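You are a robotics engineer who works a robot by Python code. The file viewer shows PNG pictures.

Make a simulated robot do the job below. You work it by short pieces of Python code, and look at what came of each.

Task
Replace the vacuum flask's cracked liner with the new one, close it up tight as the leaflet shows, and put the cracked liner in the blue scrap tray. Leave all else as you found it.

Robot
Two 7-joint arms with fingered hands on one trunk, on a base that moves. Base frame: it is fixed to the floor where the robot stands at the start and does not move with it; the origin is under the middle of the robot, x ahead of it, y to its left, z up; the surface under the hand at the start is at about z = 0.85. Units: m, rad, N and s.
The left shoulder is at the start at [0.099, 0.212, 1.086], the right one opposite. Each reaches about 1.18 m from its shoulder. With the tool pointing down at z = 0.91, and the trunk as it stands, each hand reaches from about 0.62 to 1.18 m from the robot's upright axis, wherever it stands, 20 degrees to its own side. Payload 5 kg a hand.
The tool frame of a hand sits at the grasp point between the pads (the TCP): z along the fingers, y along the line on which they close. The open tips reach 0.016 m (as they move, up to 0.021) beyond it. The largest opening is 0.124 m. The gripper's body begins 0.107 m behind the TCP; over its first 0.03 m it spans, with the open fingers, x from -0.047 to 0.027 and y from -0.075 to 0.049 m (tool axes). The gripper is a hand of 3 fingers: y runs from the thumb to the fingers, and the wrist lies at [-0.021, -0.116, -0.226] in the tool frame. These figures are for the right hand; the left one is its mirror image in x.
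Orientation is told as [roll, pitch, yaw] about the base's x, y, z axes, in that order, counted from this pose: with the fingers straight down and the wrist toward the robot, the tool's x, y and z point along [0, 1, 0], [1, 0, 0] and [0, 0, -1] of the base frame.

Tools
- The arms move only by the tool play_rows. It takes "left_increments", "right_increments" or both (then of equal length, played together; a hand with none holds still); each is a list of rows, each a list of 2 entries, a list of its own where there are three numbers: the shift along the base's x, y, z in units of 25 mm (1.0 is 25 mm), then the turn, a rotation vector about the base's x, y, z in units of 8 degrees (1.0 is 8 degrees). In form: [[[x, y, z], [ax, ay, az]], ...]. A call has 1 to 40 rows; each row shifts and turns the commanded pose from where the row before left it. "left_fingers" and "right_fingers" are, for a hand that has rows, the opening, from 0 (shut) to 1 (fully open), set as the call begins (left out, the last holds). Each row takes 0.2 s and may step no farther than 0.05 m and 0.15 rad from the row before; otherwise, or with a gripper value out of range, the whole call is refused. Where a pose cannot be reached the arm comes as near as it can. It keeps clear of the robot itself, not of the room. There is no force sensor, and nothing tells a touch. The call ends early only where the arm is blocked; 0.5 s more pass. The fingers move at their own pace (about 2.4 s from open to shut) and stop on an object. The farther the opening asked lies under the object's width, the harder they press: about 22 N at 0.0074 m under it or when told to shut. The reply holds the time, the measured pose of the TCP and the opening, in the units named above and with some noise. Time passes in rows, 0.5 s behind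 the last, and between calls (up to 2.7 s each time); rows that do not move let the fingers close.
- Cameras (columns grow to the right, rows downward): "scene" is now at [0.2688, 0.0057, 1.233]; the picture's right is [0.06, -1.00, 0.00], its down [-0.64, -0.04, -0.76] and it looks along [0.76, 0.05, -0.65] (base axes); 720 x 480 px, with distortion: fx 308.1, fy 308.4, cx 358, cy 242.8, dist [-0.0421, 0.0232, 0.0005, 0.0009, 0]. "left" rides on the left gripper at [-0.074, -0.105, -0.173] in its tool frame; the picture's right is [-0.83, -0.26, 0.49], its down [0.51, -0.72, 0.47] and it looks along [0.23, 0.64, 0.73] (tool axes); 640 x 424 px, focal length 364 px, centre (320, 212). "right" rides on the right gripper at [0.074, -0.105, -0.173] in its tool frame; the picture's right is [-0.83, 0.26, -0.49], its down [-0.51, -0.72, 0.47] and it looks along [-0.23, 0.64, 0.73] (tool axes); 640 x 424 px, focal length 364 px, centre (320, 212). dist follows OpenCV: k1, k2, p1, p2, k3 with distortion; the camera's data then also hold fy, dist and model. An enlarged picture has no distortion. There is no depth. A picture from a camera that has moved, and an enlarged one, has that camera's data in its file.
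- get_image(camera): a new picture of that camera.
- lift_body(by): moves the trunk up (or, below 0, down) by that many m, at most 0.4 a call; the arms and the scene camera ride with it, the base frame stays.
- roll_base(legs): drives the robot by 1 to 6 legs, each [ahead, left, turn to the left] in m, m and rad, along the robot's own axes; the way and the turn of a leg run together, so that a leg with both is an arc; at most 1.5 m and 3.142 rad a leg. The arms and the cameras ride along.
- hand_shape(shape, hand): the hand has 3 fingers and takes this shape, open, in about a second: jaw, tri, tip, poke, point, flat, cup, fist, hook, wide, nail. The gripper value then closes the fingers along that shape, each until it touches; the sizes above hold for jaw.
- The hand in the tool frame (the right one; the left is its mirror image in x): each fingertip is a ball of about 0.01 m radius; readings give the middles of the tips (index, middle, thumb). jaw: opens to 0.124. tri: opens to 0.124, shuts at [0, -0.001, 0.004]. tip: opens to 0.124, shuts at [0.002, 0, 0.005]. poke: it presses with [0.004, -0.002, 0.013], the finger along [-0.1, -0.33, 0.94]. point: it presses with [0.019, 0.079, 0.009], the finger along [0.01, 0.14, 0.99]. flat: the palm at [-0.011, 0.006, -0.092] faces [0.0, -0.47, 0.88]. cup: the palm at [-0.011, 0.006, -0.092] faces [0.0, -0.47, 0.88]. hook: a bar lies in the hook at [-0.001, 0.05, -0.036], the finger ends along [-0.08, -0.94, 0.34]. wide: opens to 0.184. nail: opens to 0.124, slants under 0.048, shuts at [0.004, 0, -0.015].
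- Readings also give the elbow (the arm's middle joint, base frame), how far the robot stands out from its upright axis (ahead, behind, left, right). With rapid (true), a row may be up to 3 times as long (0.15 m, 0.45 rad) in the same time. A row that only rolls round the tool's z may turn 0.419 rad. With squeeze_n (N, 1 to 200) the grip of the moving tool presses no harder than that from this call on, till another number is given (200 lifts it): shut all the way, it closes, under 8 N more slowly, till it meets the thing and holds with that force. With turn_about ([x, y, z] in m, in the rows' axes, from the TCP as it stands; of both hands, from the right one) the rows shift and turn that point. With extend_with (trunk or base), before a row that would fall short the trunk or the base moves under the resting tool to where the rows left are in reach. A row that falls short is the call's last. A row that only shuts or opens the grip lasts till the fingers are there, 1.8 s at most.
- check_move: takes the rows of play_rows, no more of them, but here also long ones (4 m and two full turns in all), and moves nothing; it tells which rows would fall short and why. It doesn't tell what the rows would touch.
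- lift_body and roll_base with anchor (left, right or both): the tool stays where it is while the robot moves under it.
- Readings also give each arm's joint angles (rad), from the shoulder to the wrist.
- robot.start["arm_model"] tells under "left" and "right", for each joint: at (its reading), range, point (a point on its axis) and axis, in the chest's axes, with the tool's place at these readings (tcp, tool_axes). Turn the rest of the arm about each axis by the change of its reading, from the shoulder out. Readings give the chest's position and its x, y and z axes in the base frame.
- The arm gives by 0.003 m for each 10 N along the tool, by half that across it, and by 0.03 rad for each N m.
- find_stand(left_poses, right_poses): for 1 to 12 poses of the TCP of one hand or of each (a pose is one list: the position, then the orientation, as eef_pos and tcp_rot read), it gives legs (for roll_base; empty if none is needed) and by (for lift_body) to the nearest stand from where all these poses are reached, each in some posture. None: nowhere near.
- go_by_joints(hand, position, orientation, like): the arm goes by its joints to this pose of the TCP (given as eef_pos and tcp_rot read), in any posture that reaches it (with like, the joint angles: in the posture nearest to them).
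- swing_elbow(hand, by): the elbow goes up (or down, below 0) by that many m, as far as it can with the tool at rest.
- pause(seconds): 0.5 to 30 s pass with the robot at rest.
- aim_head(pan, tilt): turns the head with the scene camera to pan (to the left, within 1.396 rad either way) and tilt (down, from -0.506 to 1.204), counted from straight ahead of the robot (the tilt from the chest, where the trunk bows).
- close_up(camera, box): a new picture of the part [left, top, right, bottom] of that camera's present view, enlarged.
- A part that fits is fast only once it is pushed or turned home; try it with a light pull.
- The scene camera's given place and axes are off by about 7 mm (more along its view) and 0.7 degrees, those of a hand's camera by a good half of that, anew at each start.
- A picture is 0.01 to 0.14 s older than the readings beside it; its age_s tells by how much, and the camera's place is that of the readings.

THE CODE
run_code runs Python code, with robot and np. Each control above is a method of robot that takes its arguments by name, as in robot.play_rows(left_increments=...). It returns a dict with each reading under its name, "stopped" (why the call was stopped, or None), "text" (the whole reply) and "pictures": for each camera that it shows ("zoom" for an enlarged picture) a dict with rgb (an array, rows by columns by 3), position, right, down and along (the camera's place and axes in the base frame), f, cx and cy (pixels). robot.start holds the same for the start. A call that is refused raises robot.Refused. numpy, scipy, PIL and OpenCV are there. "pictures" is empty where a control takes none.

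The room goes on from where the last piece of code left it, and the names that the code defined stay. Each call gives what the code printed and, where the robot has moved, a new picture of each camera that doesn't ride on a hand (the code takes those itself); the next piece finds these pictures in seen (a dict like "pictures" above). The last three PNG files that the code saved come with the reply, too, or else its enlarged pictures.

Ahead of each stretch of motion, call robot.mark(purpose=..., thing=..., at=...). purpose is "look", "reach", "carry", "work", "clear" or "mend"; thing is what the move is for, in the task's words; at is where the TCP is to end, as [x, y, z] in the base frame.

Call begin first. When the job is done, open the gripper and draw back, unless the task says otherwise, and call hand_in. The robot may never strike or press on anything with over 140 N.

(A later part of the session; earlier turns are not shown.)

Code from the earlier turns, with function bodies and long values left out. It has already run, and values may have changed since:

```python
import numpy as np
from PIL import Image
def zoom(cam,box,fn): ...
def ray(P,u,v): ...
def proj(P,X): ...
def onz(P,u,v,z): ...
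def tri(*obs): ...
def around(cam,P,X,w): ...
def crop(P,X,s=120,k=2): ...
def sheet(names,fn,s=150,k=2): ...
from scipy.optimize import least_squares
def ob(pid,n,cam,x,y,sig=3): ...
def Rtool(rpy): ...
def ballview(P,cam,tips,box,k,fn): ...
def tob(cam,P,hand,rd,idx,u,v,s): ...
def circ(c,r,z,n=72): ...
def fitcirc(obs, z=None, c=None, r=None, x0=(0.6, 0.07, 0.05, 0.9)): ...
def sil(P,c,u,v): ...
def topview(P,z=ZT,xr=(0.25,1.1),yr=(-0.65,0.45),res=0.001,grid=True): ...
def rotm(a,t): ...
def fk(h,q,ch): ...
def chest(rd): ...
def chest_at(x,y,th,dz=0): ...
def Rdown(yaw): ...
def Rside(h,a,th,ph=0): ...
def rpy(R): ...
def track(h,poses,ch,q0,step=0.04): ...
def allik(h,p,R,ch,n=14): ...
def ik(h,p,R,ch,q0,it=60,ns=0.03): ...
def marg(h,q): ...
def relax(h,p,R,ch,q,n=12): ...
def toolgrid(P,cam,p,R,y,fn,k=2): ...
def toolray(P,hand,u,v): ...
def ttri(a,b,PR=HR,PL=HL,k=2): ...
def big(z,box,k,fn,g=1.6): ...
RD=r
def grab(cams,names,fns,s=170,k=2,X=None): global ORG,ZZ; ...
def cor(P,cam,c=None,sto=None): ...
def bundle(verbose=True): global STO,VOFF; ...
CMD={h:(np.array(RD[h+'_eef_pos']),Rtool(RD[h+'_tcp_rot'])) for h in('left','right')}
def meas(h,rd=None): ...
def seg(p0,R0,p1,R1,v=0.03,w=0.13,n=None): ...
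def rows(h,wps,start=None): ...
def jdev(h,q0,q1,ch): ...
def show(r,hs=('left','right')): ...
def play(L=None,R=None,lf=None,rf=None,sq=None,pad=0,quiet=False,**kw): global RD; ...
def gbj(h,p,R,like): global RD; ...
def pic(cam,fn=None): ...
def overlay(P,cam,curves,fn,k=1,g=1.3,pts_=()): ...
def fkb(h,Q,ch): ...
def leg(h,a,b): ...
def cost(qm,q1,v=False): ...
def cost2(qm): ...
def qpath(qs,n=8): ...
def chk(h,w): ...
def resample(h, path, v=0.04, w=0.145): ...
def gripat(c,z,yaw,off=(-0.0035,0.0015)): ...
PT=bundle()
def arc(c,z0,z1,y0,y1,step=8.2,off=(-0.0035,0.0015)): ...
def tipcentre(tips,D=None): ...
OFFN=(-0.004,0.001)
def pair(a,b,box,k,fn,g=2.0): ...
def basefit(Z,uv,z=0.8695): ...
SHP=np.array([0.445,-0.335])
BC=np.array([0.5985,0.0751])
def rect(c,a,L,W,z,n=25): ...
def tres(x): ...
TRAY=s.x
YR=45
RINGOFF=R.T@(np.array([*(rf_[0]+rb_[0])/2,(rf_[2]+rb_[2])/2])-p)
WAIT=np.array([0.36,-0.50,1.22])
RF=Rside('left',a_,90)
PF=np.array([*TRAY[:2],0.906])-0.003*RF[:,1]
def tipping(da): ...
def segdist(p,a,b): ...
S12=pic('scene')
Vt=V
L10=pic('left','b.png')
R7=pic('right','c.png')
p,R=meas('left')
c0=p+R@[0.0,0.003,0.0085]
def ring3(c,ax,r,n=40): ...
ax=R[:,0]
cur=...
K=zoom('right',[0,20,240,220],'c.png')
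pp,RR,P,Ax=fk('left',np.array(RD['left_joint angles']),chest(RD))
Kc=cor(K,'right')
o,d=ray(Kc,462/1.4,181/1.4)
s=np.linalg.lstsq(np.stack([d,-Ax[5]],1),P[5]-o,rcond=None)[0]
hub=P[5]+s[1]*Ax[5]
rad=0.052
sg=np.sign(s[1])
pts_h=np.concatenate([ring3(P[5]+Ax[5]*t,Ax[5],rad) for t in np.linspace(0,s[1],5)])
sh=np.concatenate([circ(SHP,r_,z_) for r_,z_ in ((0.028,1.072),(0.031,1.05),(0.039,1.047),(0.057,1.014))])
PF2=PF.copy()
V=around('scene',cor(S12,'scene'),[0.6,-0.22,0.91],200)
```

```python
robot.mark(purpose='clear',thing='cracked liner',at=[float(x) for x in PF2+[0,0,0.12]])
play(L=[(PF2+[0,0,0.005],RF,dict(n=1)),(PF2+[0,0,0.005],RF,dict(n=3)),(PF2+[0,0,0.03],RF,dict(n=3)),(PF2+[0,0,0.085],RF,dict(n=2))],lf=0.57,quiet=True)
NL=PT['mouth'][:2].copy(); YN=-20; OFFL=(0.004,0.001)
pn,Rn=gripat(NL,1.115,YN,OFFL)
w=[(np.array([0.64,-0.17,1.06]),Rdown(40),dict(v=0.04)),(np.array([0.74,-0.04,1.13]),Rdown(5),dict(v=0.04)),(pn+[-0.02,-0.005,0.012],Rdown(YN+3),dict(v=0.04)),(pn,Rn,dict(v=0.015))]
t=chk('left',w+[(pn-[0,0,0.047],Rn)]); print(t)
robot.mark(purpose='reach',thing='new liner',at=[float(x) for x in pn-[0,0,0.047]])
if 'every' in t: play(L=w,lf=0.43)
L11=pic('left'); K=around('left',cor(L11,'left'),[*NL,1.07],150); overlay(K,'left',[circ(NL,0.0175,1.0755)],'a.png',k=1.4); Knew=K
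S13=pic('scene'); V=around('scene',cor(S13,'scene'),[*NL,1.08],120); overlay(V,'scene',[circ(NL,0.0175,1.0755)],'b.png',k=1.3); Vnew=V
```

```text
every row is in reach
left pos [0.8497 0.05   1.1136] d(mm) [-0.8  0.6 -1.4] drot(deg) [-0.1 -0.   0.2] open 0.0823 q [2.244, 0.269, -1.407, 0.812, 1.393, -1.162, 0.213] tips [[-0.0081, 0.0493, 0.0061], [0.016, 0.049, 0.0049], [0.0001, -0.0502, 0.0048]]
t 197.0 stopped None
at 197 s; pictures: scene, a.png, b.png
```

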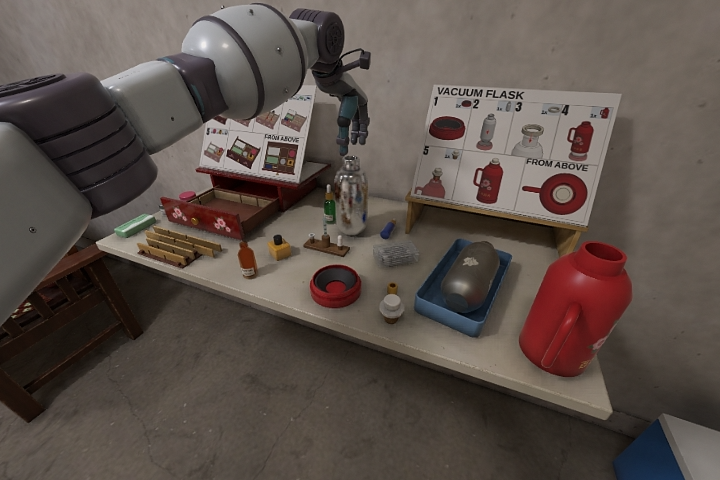

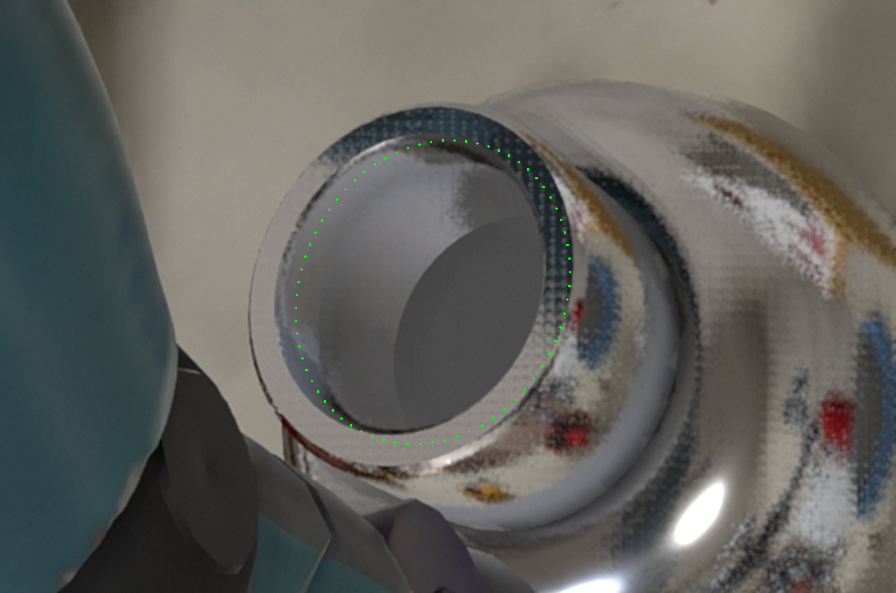

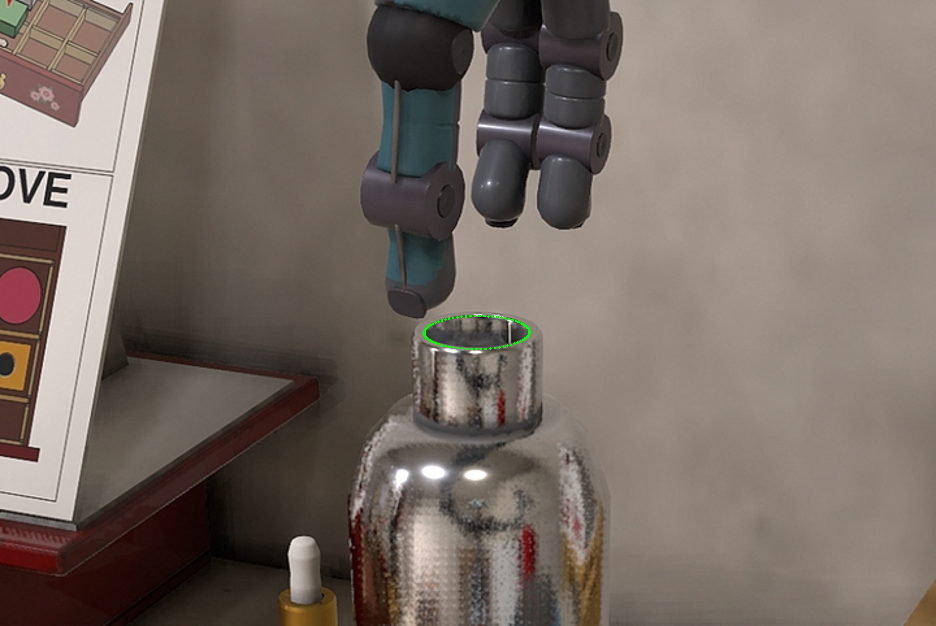

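```python
Kc=cor(Knew,'left'); Vc=cor(Vnew,'scene')
mk=[(x/1.4,y/1.4) for x,y in [(275,310),(295,225),(345,163),(430,134),(500,155),(538,215),(544,290),(515,365),(460,418),(385,434),(320,412),(285,365)]]
ms=[(x/1.3,y/1.3) for x,y in [(424,333),(445,319),(478,315),(512,319),(531,332),(510,345),(478,349),(445,345)]]
print(fitcirc([(Kc,mk),(Vc,ms)],x0=(.85,.05,.017,1.075)),fitcirc([(Kc,mk)],z=1.0755,x0=(.85,.05,.017,1.075)))
VB=around('scene',cor(S13,'scene'),[*BC,0.87],120); overlay(VB,'scene',[circ(BC,0.0583,0.8695),circ(BC,0.051,0.882)],'a.png',k=1.6)
```

```text
(array([0.8562, 0.0537]), np.float64(0.017777419210887994), np.float64(1.074388770029569), np.float64(0.001251432774137952)) (array([0.8555, 0.0542]), np.float64(0.01761520270998261), 1.0755, np.float64(0.00021765885105181487))
at 197 s; pictures: a.png
```

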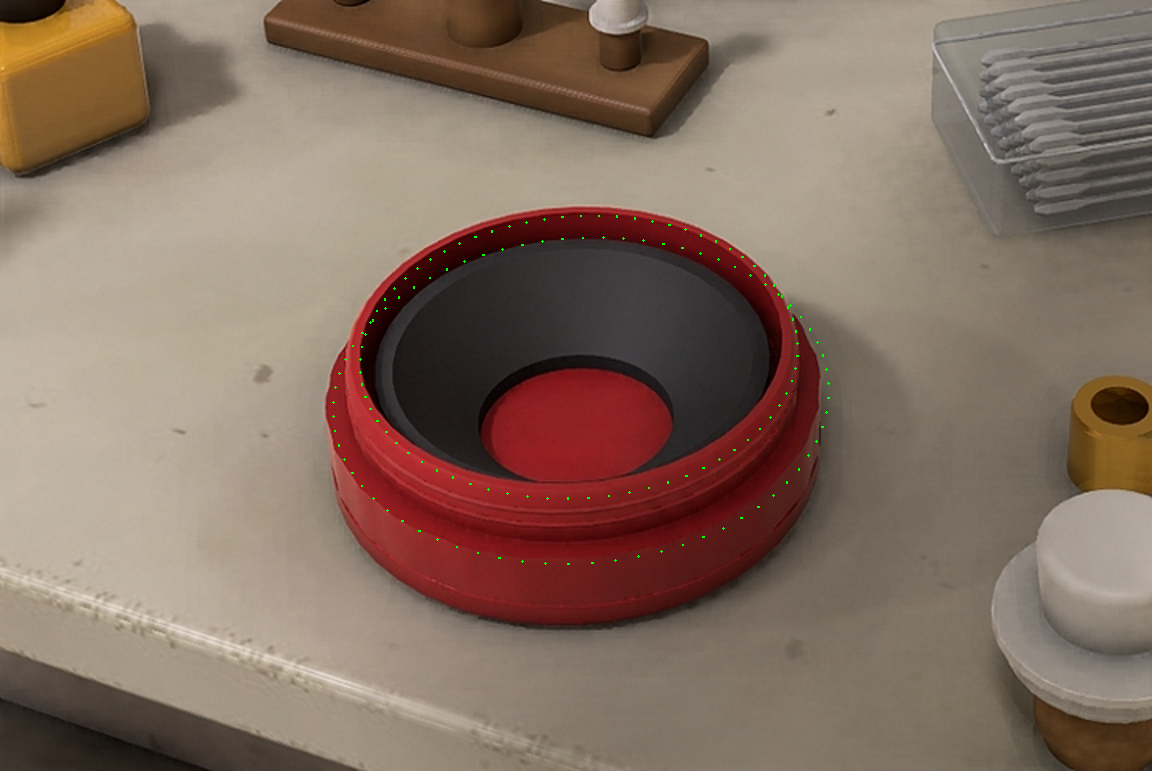

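```python
NL=np.array([0.8556,0.0538]); BC=np.array([0.599,0.0768])
pn,Rn=gripat(NL,1.069,YN,OFFL)
play(L=[(pn+[0,0,0.02],Rn,dict(v=0.014)),(pn,Rn,dict(v=0.007))],lf=0.36)
play(L=[(pn,Rn)],lf=0.0,sq=20,pad=4); GNEW=RD
robot.mark(purpose='carry',thing='new liner',at=[float(x) for x in gripat(BC,1.075,YN,OFFL)[0]])
play(L=[(pn+[0,0,0.01],Rn,dict(n=2)),(pn+[0,0,0.06],Rn,dict(n=3)),(pn+[0,0,0.115],Rn,dict(n=2))])
V=around('scene',cor(S13,'scene'),[*NL,1.07],200); Image.fromarray(V['rgb']).save('a.png')
```

```text
left pos [0.8511 0.0527 1.0675] d(mm) [-2.2  2.3 -1.5] drot(deg) [-0.1 -0.   0.2] open 0.0667 q [2.192, 0.288, -1.428, 0.846, 1.372, -1.108, 0.237] tips [[-0.0081, 0.043, 0.0062], [0.0154, 0.0415, 0.0052], [0.0005, -0.0443, 0.0043]]
t 198.4 stopped None
left pos [0.8521 0.0504 1.0668] d(mm) [-1.2  0.  -2.2] drot(deg) [-0.1 -0.1  0.2] open 0.0332 q [2.192, 0.288, -1.428, 0.846, 1.37, -1.107, 0.237] tips [[-0.0078, 0.0253, 0.005], [0.0157, 0.0251, 0.0047], [0.0004, -0.0291, 0.0029]]
t 200.9 stopped None
left pos [0.852  0.0506 1.1846] d(mm) [-1.3  0.2  0.6] drot(deg) [-0.2  0.   0.2] open 0.033 q [2.321, 0.211, -1.386, 0.684, 1.431, -1.227, 0.143] tips [[-0.0078, 0.0253, 0.005], [0.0157, 0.0251, 0.0047], [0.0004, -0.0291, 0.0029]]
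t 202.9 stopped None
at 203 s; pictures: scene, a.png
```

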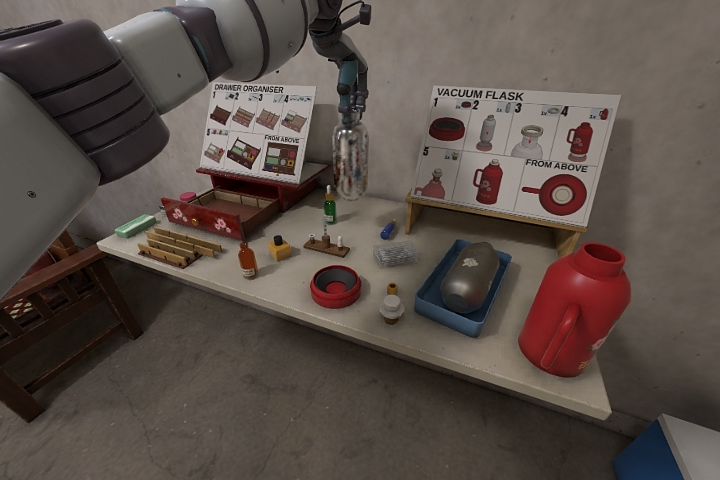

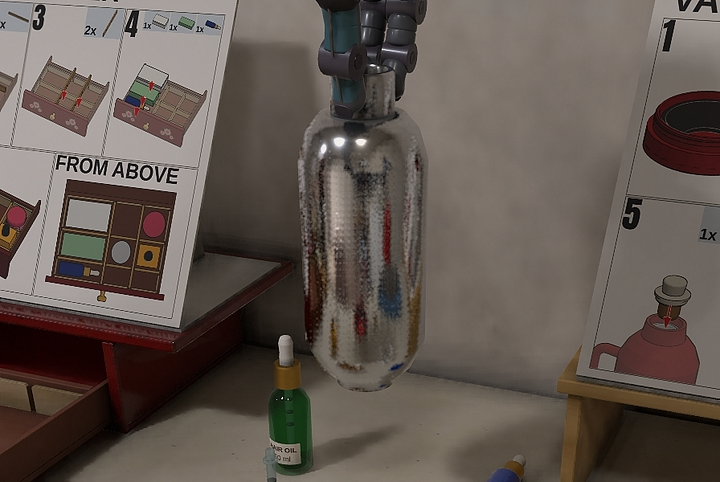

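```python
YN2=-25; OFFL2=(0.004,-0.0005)
pb,Rb=gripat(BC,1.125,YN2,OFFL2)
w=[(np.array([0.80,0.052,1.195]),Rdown(-21),dict(v=0.025)),(np.array([0.66,0.068,1.19]),Rdown(-24),dict(v=0.035)),(pb+[0.008,0,0.035],Rb,dict(v=0.025)),(pb,Rb,dict(v=0.012))]
t=chk('left',w+[(pb-[0,0,0.055],Rb)]); print(t)
play(L=w)
S14=pic('scene'); V=around('scene',cor(S14,'scene'),[*BC,0.97],230); Vl=V
prof=[(0.022,0.2265),(0.046,0.172),(0.046,0.035),(0.021,0.0)]; zb=RD['left_eef_pos'][2]-0.219
cur=[circ(BC,r_,zb+z_) for r_,z_ in prof]+[circ(BC,0.0515,0.8845)]
overlay(V,'scene',cur,'a.png',k=1.8); L12=pic('left'); overlay(L12,'left',cur,'b.png',k=1.8)
```

```text
every row is in reach
left pos [0.5981 0.0712 1.1235] d(mm) [ 0.3 -1.8 -1.5] drot(deg) [-0.   0.1  0.3] open 0.0332 q [2.265, 0.726, -1.4, 1.782, 1.347, -1.293, 0.663] tips [[-0.0078, 0.0253, 0.005], [0.0152, 0.0251, 0.0048], [0.0004, -0.0291, 0.0029]]
t 206.1 stopped None
at 206 s; pictures: scene, a.png, b.png
```

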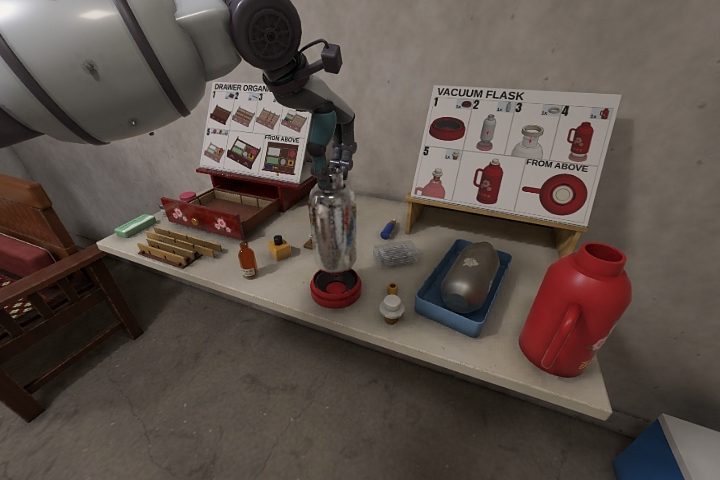

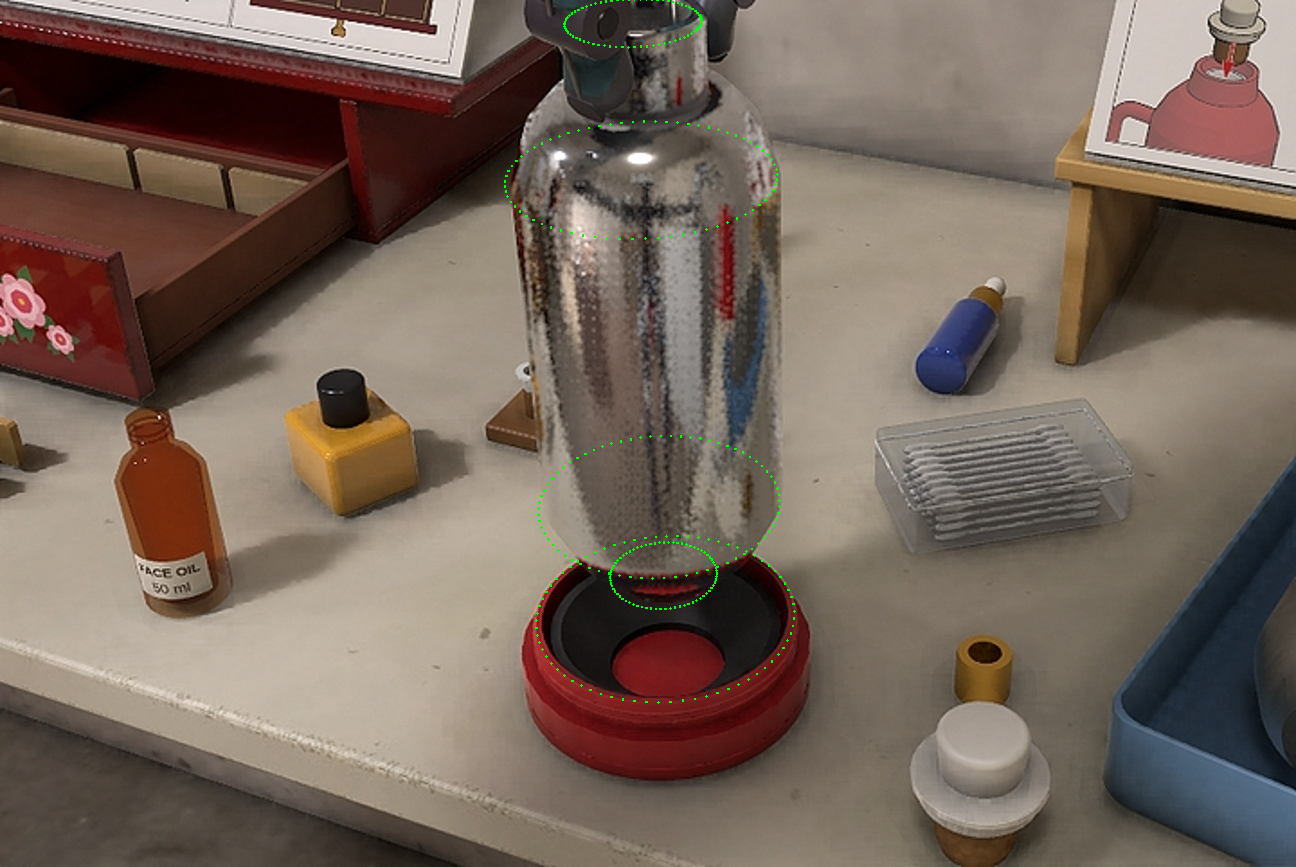

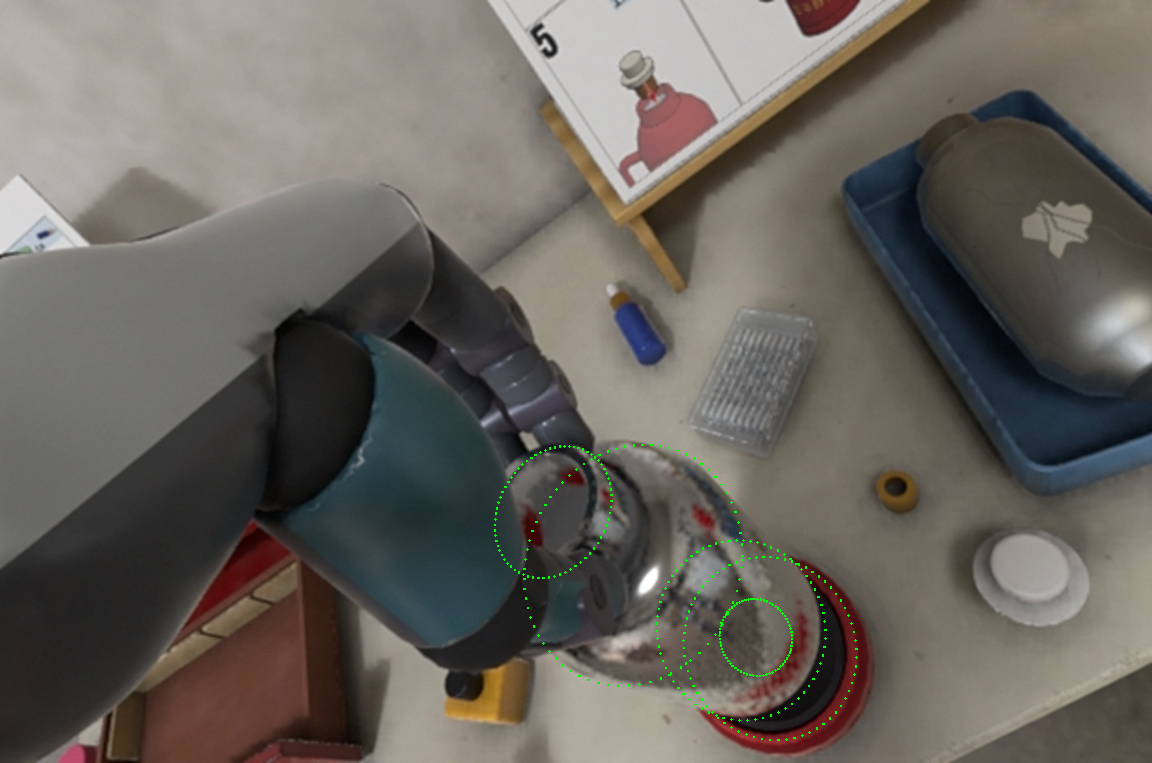

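```python
pb2,Rb=gripat(BC+[0,0.0012],1.0715,YN2,OFFL2)
play(L=[(pb2+[0,0,0.02],Rb,dict(v=0.012)),(pb2+[0,0,0.006],Rb,dict(v=0.007)),(pb2,Rb,dict(n=2))])
V=around('scene',cor(S14,'scene'),[*BC,0.97],230)
cur=[circ(BC,r_,0.8545+z_) for r_,z_ in prof]+[circ(BC,0.0515,0.8845)]
overlay(V,'scene',cur,'a.png',k=1.8)
```

```text
left pos [0.597 0.074 1.076] d(mm) [-0.8 -0.2  4.5] drot(deg) [ 0.1 -0.   0.4] open 0.0332 q [2.206, 0.747, -1.429, 1.819, 1.285, -1.237, 0.689] tips [[-0.0078, 0.0253, 0.005], [0.0152, 0.0251, 0.0048], [0.0004, -0.0291, 0.0029]]
t 207.7 stopped None
at 208 s; pictures: scene, a.png
```

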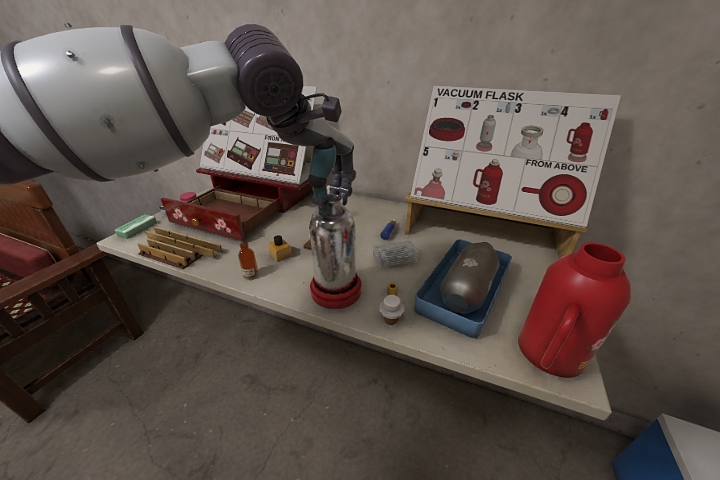

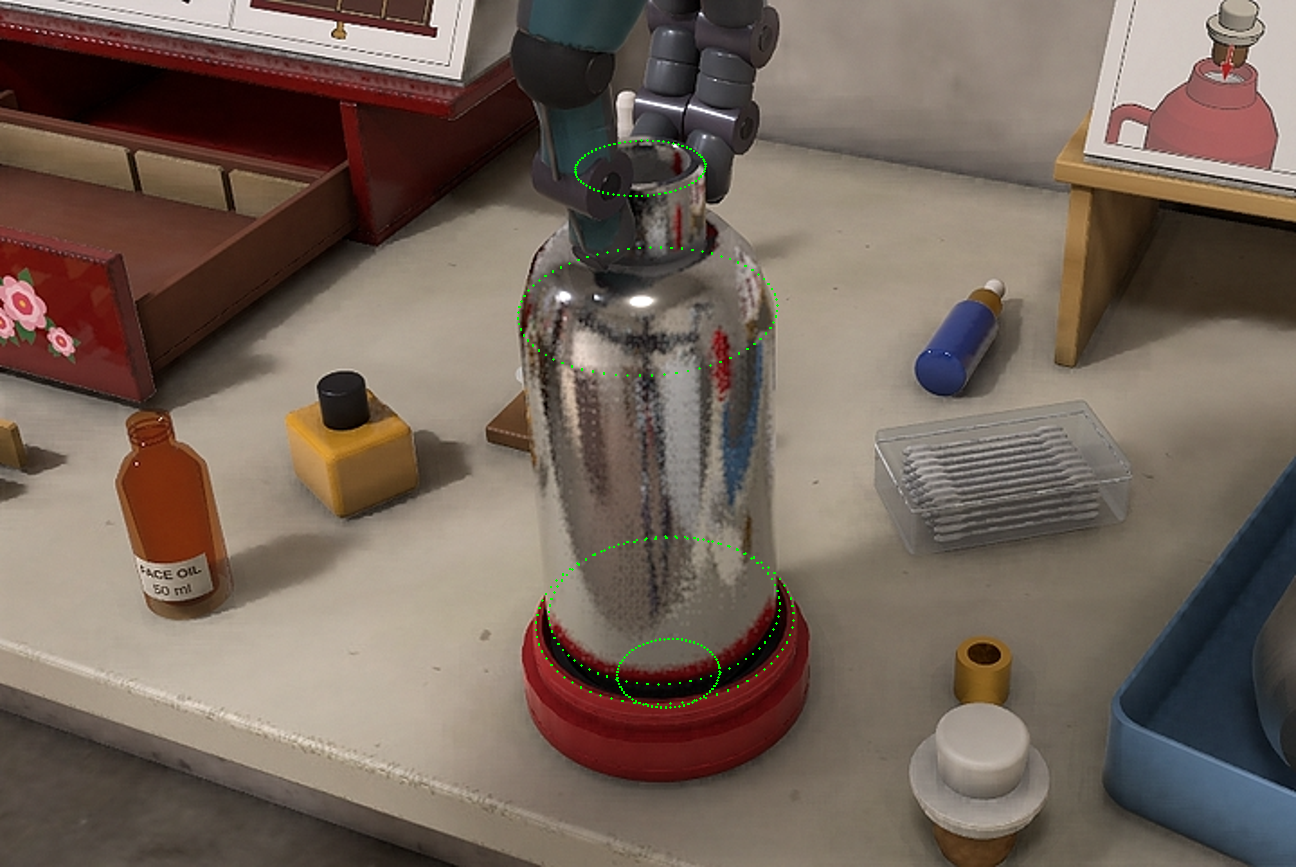

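```python
robot.mark(purpose='clear',thing='new liner',at=[0.505,0.135,0.95])
play(L=[(pb2+[0,0,0.004],Rb,dict(n=1)),(pb2+[0,0,0.004],Rb,dict(n=2)),(pb2+[0,0,0.045],Rb,dict(n=3))],lf=0.40,quiet=True)
LW=np.array([0.505,0.132,0.955]); RLW=Rside('left',-30,6,4)
wL=[(np.array([0.535,0.165,1.11]),Rside('left',-85,68),dict(v=0.035)),(np.array([0.505,0.17,1.03]),Rside('left',-50,35),dict(v=0.035)),(LW,RLW,dict(v=0.03))]
def ringpose(c,z,yaw): R=Rdown(yaw); return np.array([c[0],c[1],z])-R@RINGOFF,R
pr,Rr=ringpose(BC,1.104,YR)
wR=[(WAIT,Rdown(0),dict(n=5)),(np.array([0.47,-0.27,1.21]),Rdown(20),dict(v=0.045)),(pr+[-0.015,-0.04,0.035],Rdown(42),dict(v=0.04)),(pr,Rr,dict(v=0.018))]
a,b=rows('left',wL),rows('right',wR); n=max(len(a),len(b)); Z=[[0,0,0],[0,0,0]]; print(len(a),len(b))
t=robot.check_move(left_increments=a+[Z]*(n-len(a)),right_increments=b+[Z]*(n-len(b)))['text']; print(t[:250])
for x in track('left',[(w_[0],w_[1]) for w_ in wL],chest(RD),np.array(RD['left_joint angles'])): print('  ',round(x[1],3),np.round(x[0],2),x[2][3])
```

```text
17 24
every row is in reach
left fingertips at the last pose, as now bent (base frame): [[0.533, 0.168, 0.966], [0.531, 0.171, 0.941], [0.484, 0.09, 0.951]]
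right fingertips at the last pose, as now bent (base frame): [[0.617, 0.105, 1.101], [0.633, 0.087,
   0.0 [ 2.1   1.04 -1.27  2.07  1.26 -1.25  1.27] [0.1654 0.6079 1.1916]
   0.0 [ 1.66  1.18 -1.18  2.41  0.43 -1.17  2.4 ] [0.0928 0.6413 1.1018]
   0.0 [ 1.02  0.84 -0.99  2.33 -0.62 -1.34  2.82] [0.0705 0.5468 0.8879]
at 209 s; pictures: scene
```

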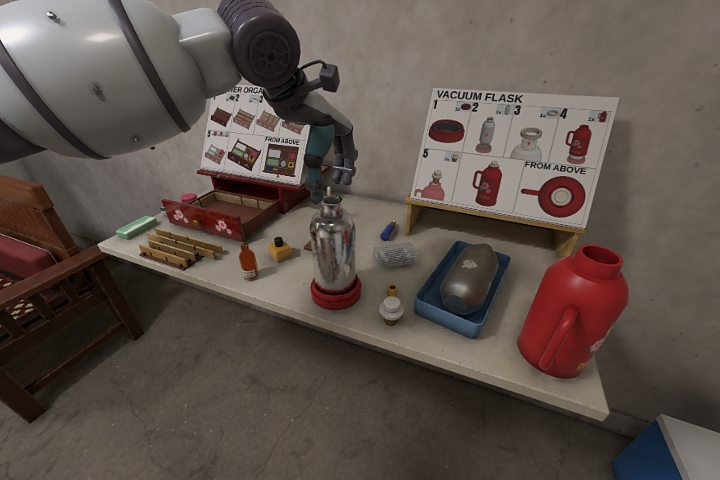

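```python
robot.mark(purpose='carry',thing='seal ring',at=[float(x) for x in ringpose(BC,1.061,YR)[0]])
play(L=wL,R=wR,lf=0.78)
S15=pic('scene'); L13=pic('left'); R8=pic('right')
Va=around('scene',cor(S15,'scene'),[*BC,1.09],120); Vb=around('left',cor(L13,'left'),[*BC,1.085],150); Vc_=around('right',cor(R8,'right'),[*BC,1.095],200)
for z,f in zip((Va,Vb,Vc_),'abc'): big(z,(0,0,z['rgb'].shape[1],z['rgb'].shape[0]),1.5,f+'.png',1.2)
```

```text
left pos [0.5043 0.1313 0.9536] d(mm) [-0.7 -0.7 -1.4] drot(deg) [ 0.  -0.  -0.1] open 0.1431 q [1.244, 0.908, -1.251, 2.327, -0.586, -1.438, 2.962] tips [[-0.0086, 0.0811, -0.0006], [0.0159, 0.082, -0.0015], [0.0001, -0.0823, -0.0022]]
right pos [0.5953 0.0722 1.1071] d(mm) [ 1.2 -0.5  0.4] drot(deg) [-0.  -0.  -0.1] open 0.0531 q [2.32, 0.501, -1.541, 1.644, 1.515, -1.086, 0.419] tips [[0.008, 0.0398, 0.0053], [-0.0156, 0.0372, 0.0037], [0.0007, -0.0356, 0.0048]]
t 215.0 stopped None
at 215 s; pictures: scene, a.png, b.png, c.png
```

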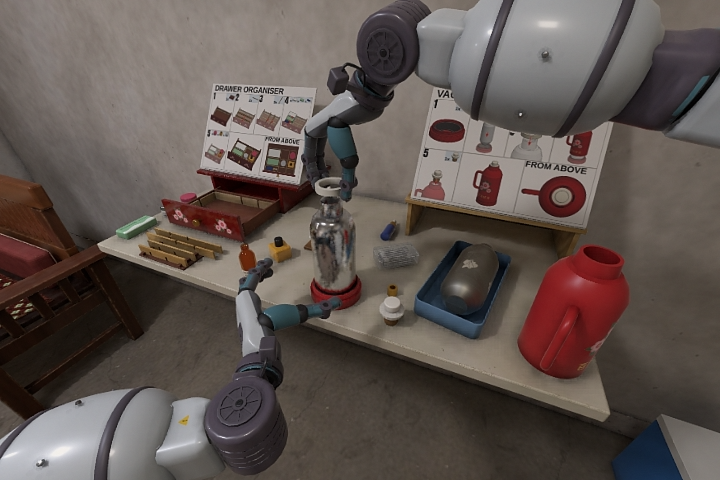

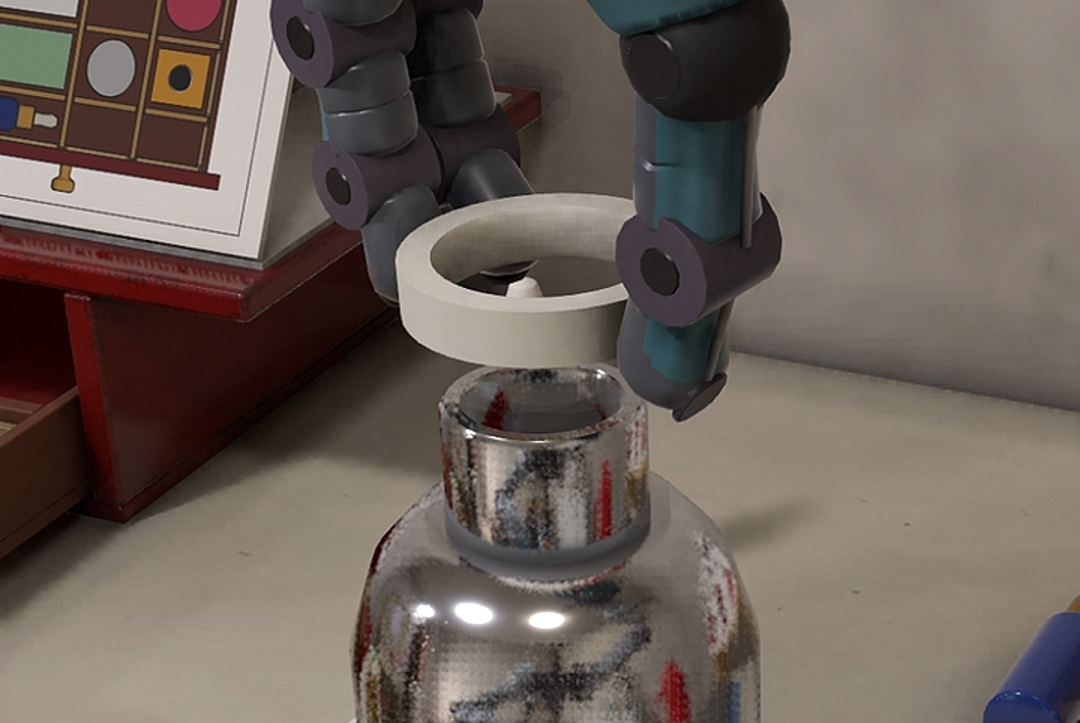

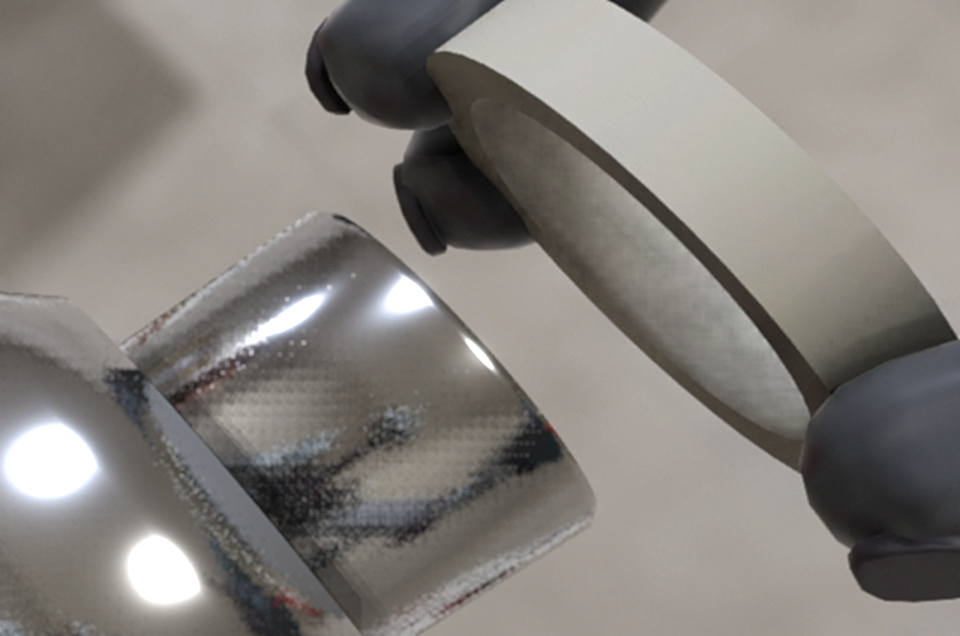

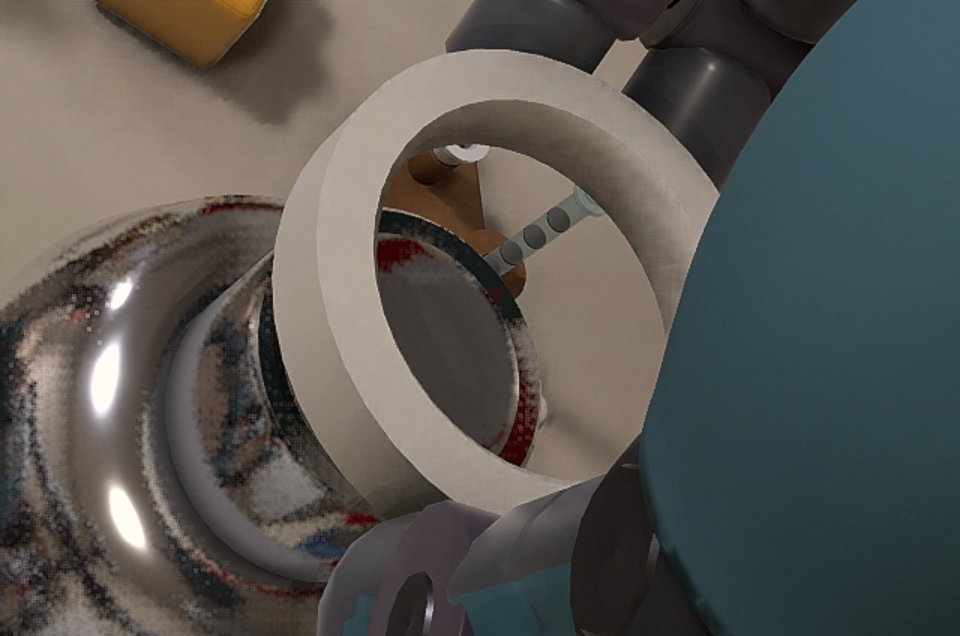

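```python
def cdist(P,u,v,c,n,r):
    a=np.cross(n,[1.,0,0]);a/=np.linalg.norm(a);b=np.cross(n,a); t=np.linspace(0,2*np.pi,721)[:-1]
    uv=proj(P,c+r*(np.outer(np.cos(t),a)+np.outer(np.sin(t),b))); k=np.argmin(np.linalg.norm(uv-[u,v],axis=1)); tg=uv[(k+1)%720]-uv[k-1]; tg/=np.linalg.norm(tg)
    d=np.array([u,v])-uv[k]; return (d[0]*tg[1]-d[1]*tg[0])*np.linalg.norm(c-P['position'])/P['f']
def fitbody(obs,x0,tilt=True):
    def res(x):
        n=np.array([x[3],x[4],1.]);n/=np.linalg.norm(n); o=[cdist(P,u,v,x[:3]+n*h,n,r) for P,h,r,uv in obs for u,v in uv]
        return np.array(o+[x[3]*(1e-4 if tilt else 1),x[4]*(1e-4 if tilt else 1)])
    s=least_squares(res,[*x0,0,0],x_scale=[1e-3]*3+[1e-2]*2,diff_step=None,jac='3-point'); return s.x,np.sqrt(np.mean(s.fun**2))
sc=lambda l,k=1.5:[((x+.5)/k-.5,(y+.5)/k-.5) for x,y in l]
A_,B_,C_=cor(Va,'scene'),cor(Vb,'left'),cor(Vc_,'right')
ringobs=[(A_,0.0062,0.031,sc([(397,255),(420,222),(470,202),(550,193),(620,197),(420,287),(480,305),(550,310),(610,303)])),(A_,-0.0062,0.031,sc([(403,322),(440,351),(500,365),(560,368),(610,361)])),
 (B_,-0.0062,0.031,sc([(428,62),(455,54),(540,100),(650,187),(750,292),(820,380),(460,140),(540,247),(650,360),(740,437),(795,468)])),(B_,0.0062,0.031,sc([(615,3),(720,80),(830,180),(910,268),(952,335)])),
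 (C_,0.0062,0.031,sc([(318,230),(335,140),(390,80),(480,48),(590,76),(680,145),(335,335),(385,435),(450,497)])),(C_,-0.0062,0.031,sc([(273,290),(285,205),(320,147),(290,385),(335,470),(375,515)]))]
xr,e=fitbody(ringobs,[0.599,0.077,1.104]); print('ring',xr,e)
neckobs=[(A_,0,0.0176,sc([(456,403),(480,378),(540,368),(600,378),(623,401),(600,424),(540,434),(480,424)])),(B_,-0.0008,0.0218,sc([(322,212),(375,243),(460,327),(540,413),(590,485),(594,512)])),
 (C_,0,0.0176,sc([(385,234),(440,250),(490,300),(517,375),(513,430),(500,453)])),(C_,0,0.0215,sc([(390,209),(450,232),(505,285),(537,370),(533,440)]))]
xn,e=fitbody(neckobs,[0.599,0.077,1.081],tilt=False); print('mouth',xn,e)
for n,P,c,l in [('sc',A_,xr,[(397,265)]),('sc neck',A_,xn,[(440,420),(649,430),(445,510),(650,505)]),('l neck',B_,xn,[(300,222),(130,338),(570,532),(420,630)])]: print(n,[sil(P,c[:2],*p) for p in sc(l)])
```

```text
ring [ 0.6001  0.075   1.1072 -0.0169  0.009 ] 0.0019696893450215423
mouth [ 0.5962  0.0775  1.0812 -0.     -0.    ] 0.0015017087597693445
sc [(0.0308, 1.1148)]
sc neck [(0.0214, 1.0808), (-0.0227, 1.0763), (0.0218, 1.0595), (-0.0224, 1.0584)]
l neck [(0.0199, 1.0769), (0.02, 1.0546), (-0.023, 1.0764), (-0.0233, 1.0581)]
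at 215 s; pictures: none, as the robot has not moved
```

```python
def fitxy(obs,x0,z,n=(0,0)):
    nn=np.array([*n,1.]);nn/=np.linalg.norm(nn)
    s=least_squares(lambda x:np.array([cdist(P,u,v,np.array([*x,z])+nn*h,nn,r) for P,h,r,uv in obs for u,v in uv]),x0,x_scale=1e-3,jac='3-point'); return s.x,round(float(np.sqrt(np.mean(s.fun**2))),5)
def fitz(obs,xy,z0):
    nn=np.array([0,0,1.])
    s=least_squares(lambda x:np.array([cdist(P,u,v,np.array([xy[0],x[1],x[0]])+nn*h,nn,r) for P,h,r,uv in obs for u,v in uv]),[z0,xy[1]],x_scale=1e-3,jac='3-point'); return s.x,round(float(np.sqrt(np.mean(s.fun**2))),5)
zr=fitz(ringobs[2:4],xr[:2],1.107); zn=fitz(neckobs[1:2],xn[:2],1.081); print('left z,y',zr,zn)
for nm,ro,no in (('scene',ringobs[:2],neckobs[:1]),('right',ringobs[4:],neckobs[2:])):
    a=fitxy(ro,xr[:2],zr[0][0]); b=fitxy(no,xn[:2],zn[0][0]); print(nm,a,b,a[0]-b[0])
print(fitbody(ringobs[2:4],xr[:3]),fitbody(ringobs[4:],xr[:3]))
```

```text
left z,y (array([1.1062, 0.073 ]), 0.0006) (array([1.08  , 0.0754]), 0.0004)
scene (array([0.6092, 0.0765]), 0.00044) (array([0.6047, 0.0788]), 0.00043) [ 0.0046 -0.0022]
right (array([0.5982, 0.0755]), 0.00025) (array([0.5955, 0.0775]), 0.00021) [ 0.0027 -0.0021]
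(array([0.6072, 0.0726, 1.1079, 0.0017, 0.0169]), np.float64(0.00020390471172585138)) (array([0.5976, 0.0751, 1.1071, 0.0067, 0.0303]), np.float64(0.00016435901582038053))
at 215 s; pictures: none, as the robot has not moved
```

```python
p1=CMD['right'][0]+[-0.003,0.0022,0]
def atz(p,z): return np.array([p[0],p[1],z])
play(R=[(atz(p1,1.098),Rr,dict(n=2)),(atz(p1,1.082),Rr,dict(n=4)),(atz(p1,1.0655),Rr,dict(n=3))])
Va=around('scene',cor(S15,'scene'),[*BC,1.07],120); Vb=around('left',cor(L13,'left'),[*BC,1.065],150)
big(Va,(100,80,620,420),1.6,'a.png',1.2); Image.fromarray(Vb['rgb']).save('b.png')
```

```text
right pos [0.5927 0.0733 1.065 ] d(mm) [ 1.6 -1.6 -0.5] drot(deg) [ 0.2 -0.3 -0.1] open 0.0534 q [2.269, 0.511, -1.557, 1.682, 1.445, -1.049, 0.456] tips [[0.008, 0.0398, 0.0053], [-0.0168, 0.0387, 0.0045], [0.0007, -0.0356, 0.0048]]
t 217.2 stopped None
at 217 s; pictures: scene, a.png, b.png
```

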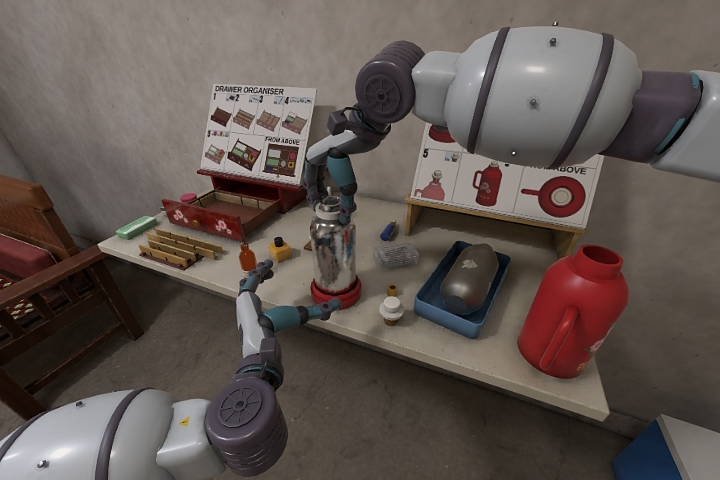

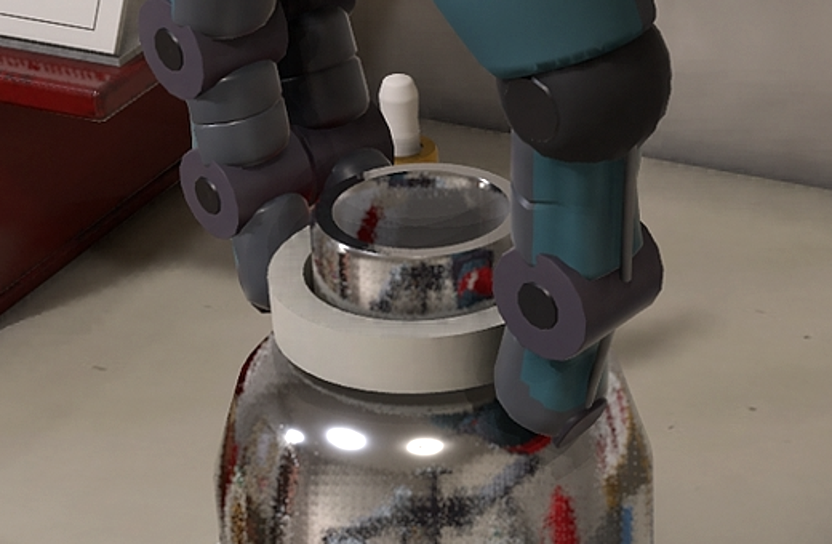

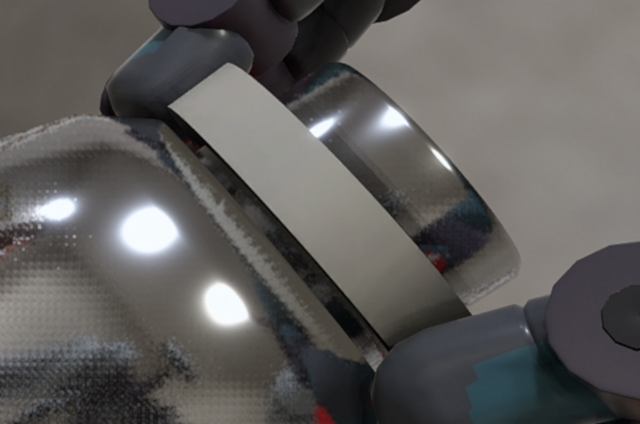

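```python
robot.mark(purpose='clear',thing='seal ring',at=[float(x) for x in atz(p1,1.125)])
play(R=[(atz(p1,1.0645),Rr,dict(n=1)),(atz(p1,1.0645),Rr,dict(n=2)),(atz(p1,1.125),Rr,dict(n=4))],rf=0.66,quiet=True)
Vb=around('left',cor(L13,'left'),[*BC,1.065],150); Image.fromarray(Vb['rgb']).save('b.png'); Vseat=Vb
SHP=np.array([0.447,-0.337]); YG=95
ps,Rs_=gripat(SHP,1.105,YG,OFFN)
w=[(np.array([0.565,-0.02,1.15]),Rdown(58),dict(v=0.04)),(np.array([0.47,-0.28,1.14]),Rdown(88),dict(v=0.045)),(ps,Rs_,dict(v=0.025))]
t=chk('right',w+[(ps-[0,0,0.04],Rs_)]); print(t)
robot.mark(purpose='reach',thing='shell of the vacuum flask',at=[float(x) for x in ps-[0,0,0.04]])
if 'every' in t: play(R=w)
R9=pic('right'); K=around('right',cor(R9,'right'),[*SHP,1.071],150); overlay(K,'right',[circ(SHP,0.0229,1.0712)],'a.png',k=1.3); Ksh=K
S16=pic('scene'); V=around('scene',cor(S16,'scene'),[*SHP,1.07],140); overlay(V,'scene',[circ(SHP,0.0229,1.0712)],'c.png',k=1.3); Vsh=V
```

```text
every row is in reach
right pos [ 0.444  -0.339   1.1035] d(mm) [ 0.9 -0.7 -1.5] drot(deg) [0.2 0.  0.3] open 0.0823 q [2.135, 1.196, -1.283, 1.742, 2.206, -1.55, -1.026] tips [[0.009, 0.0505, 0.0048], [-0.0151, 0.0502, 0.0045], [0.0001, -0.0515, 0.0045]]
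t 223.4 stopped None
at 223 s; pictures: scene, b.png, a.png, c.png
```

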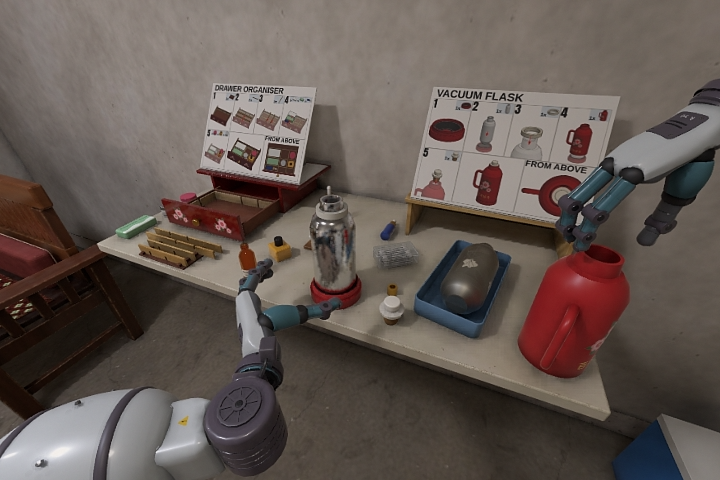

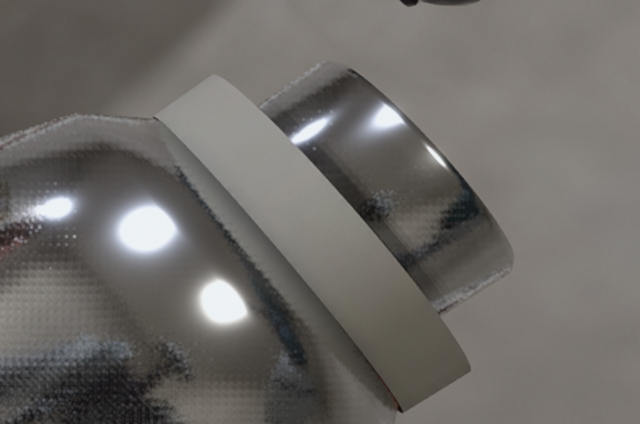

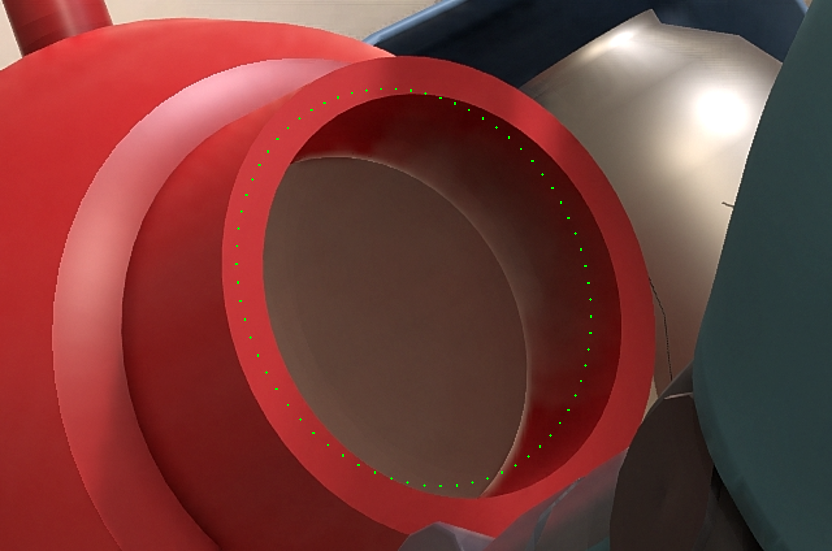

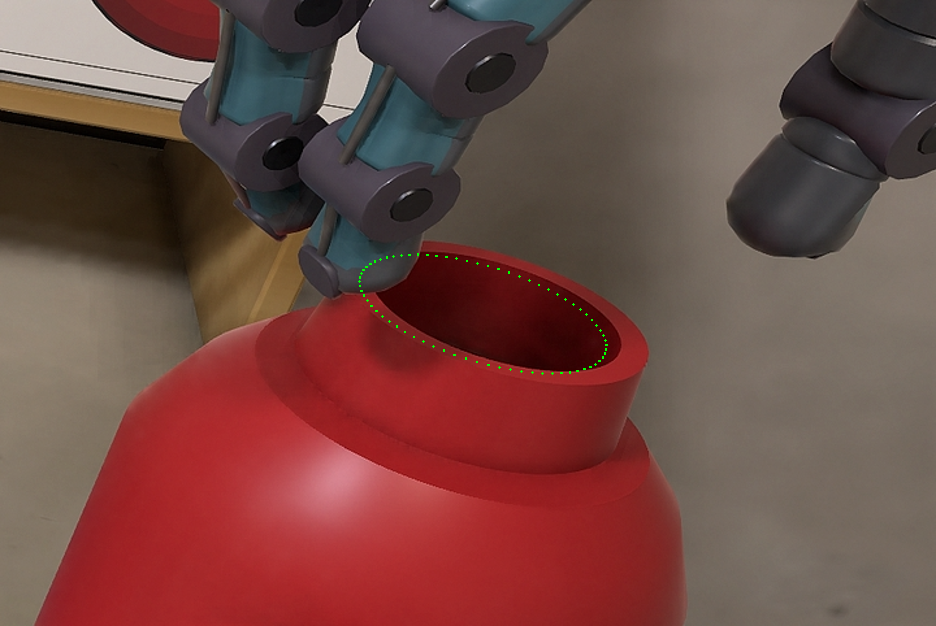

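```python
print(CMD)
S=pic('scene','S.png'); K=pic('right','K.png'); Lc=pic('left','L.png')
```

```text
{'left': (array([0.505, 0.132, 0.955]), array([[-0.0554,  0.5051,  0.8613],
       [ 0.1125,  0.8603, -0.4973],
       [-0.9921,  0.0694, -0.1045]])), 'right': (array([ 0.4431, -0.3383,  1.105 ]), array([[-0.9962, -0.0872,  0.    ],
       [-0.0872,  0.9962,  0.    ],
       [ 0.    ,  0.    , -1.    ]]))}
at 223 s; pictures: S.png, K.png, L.png
```

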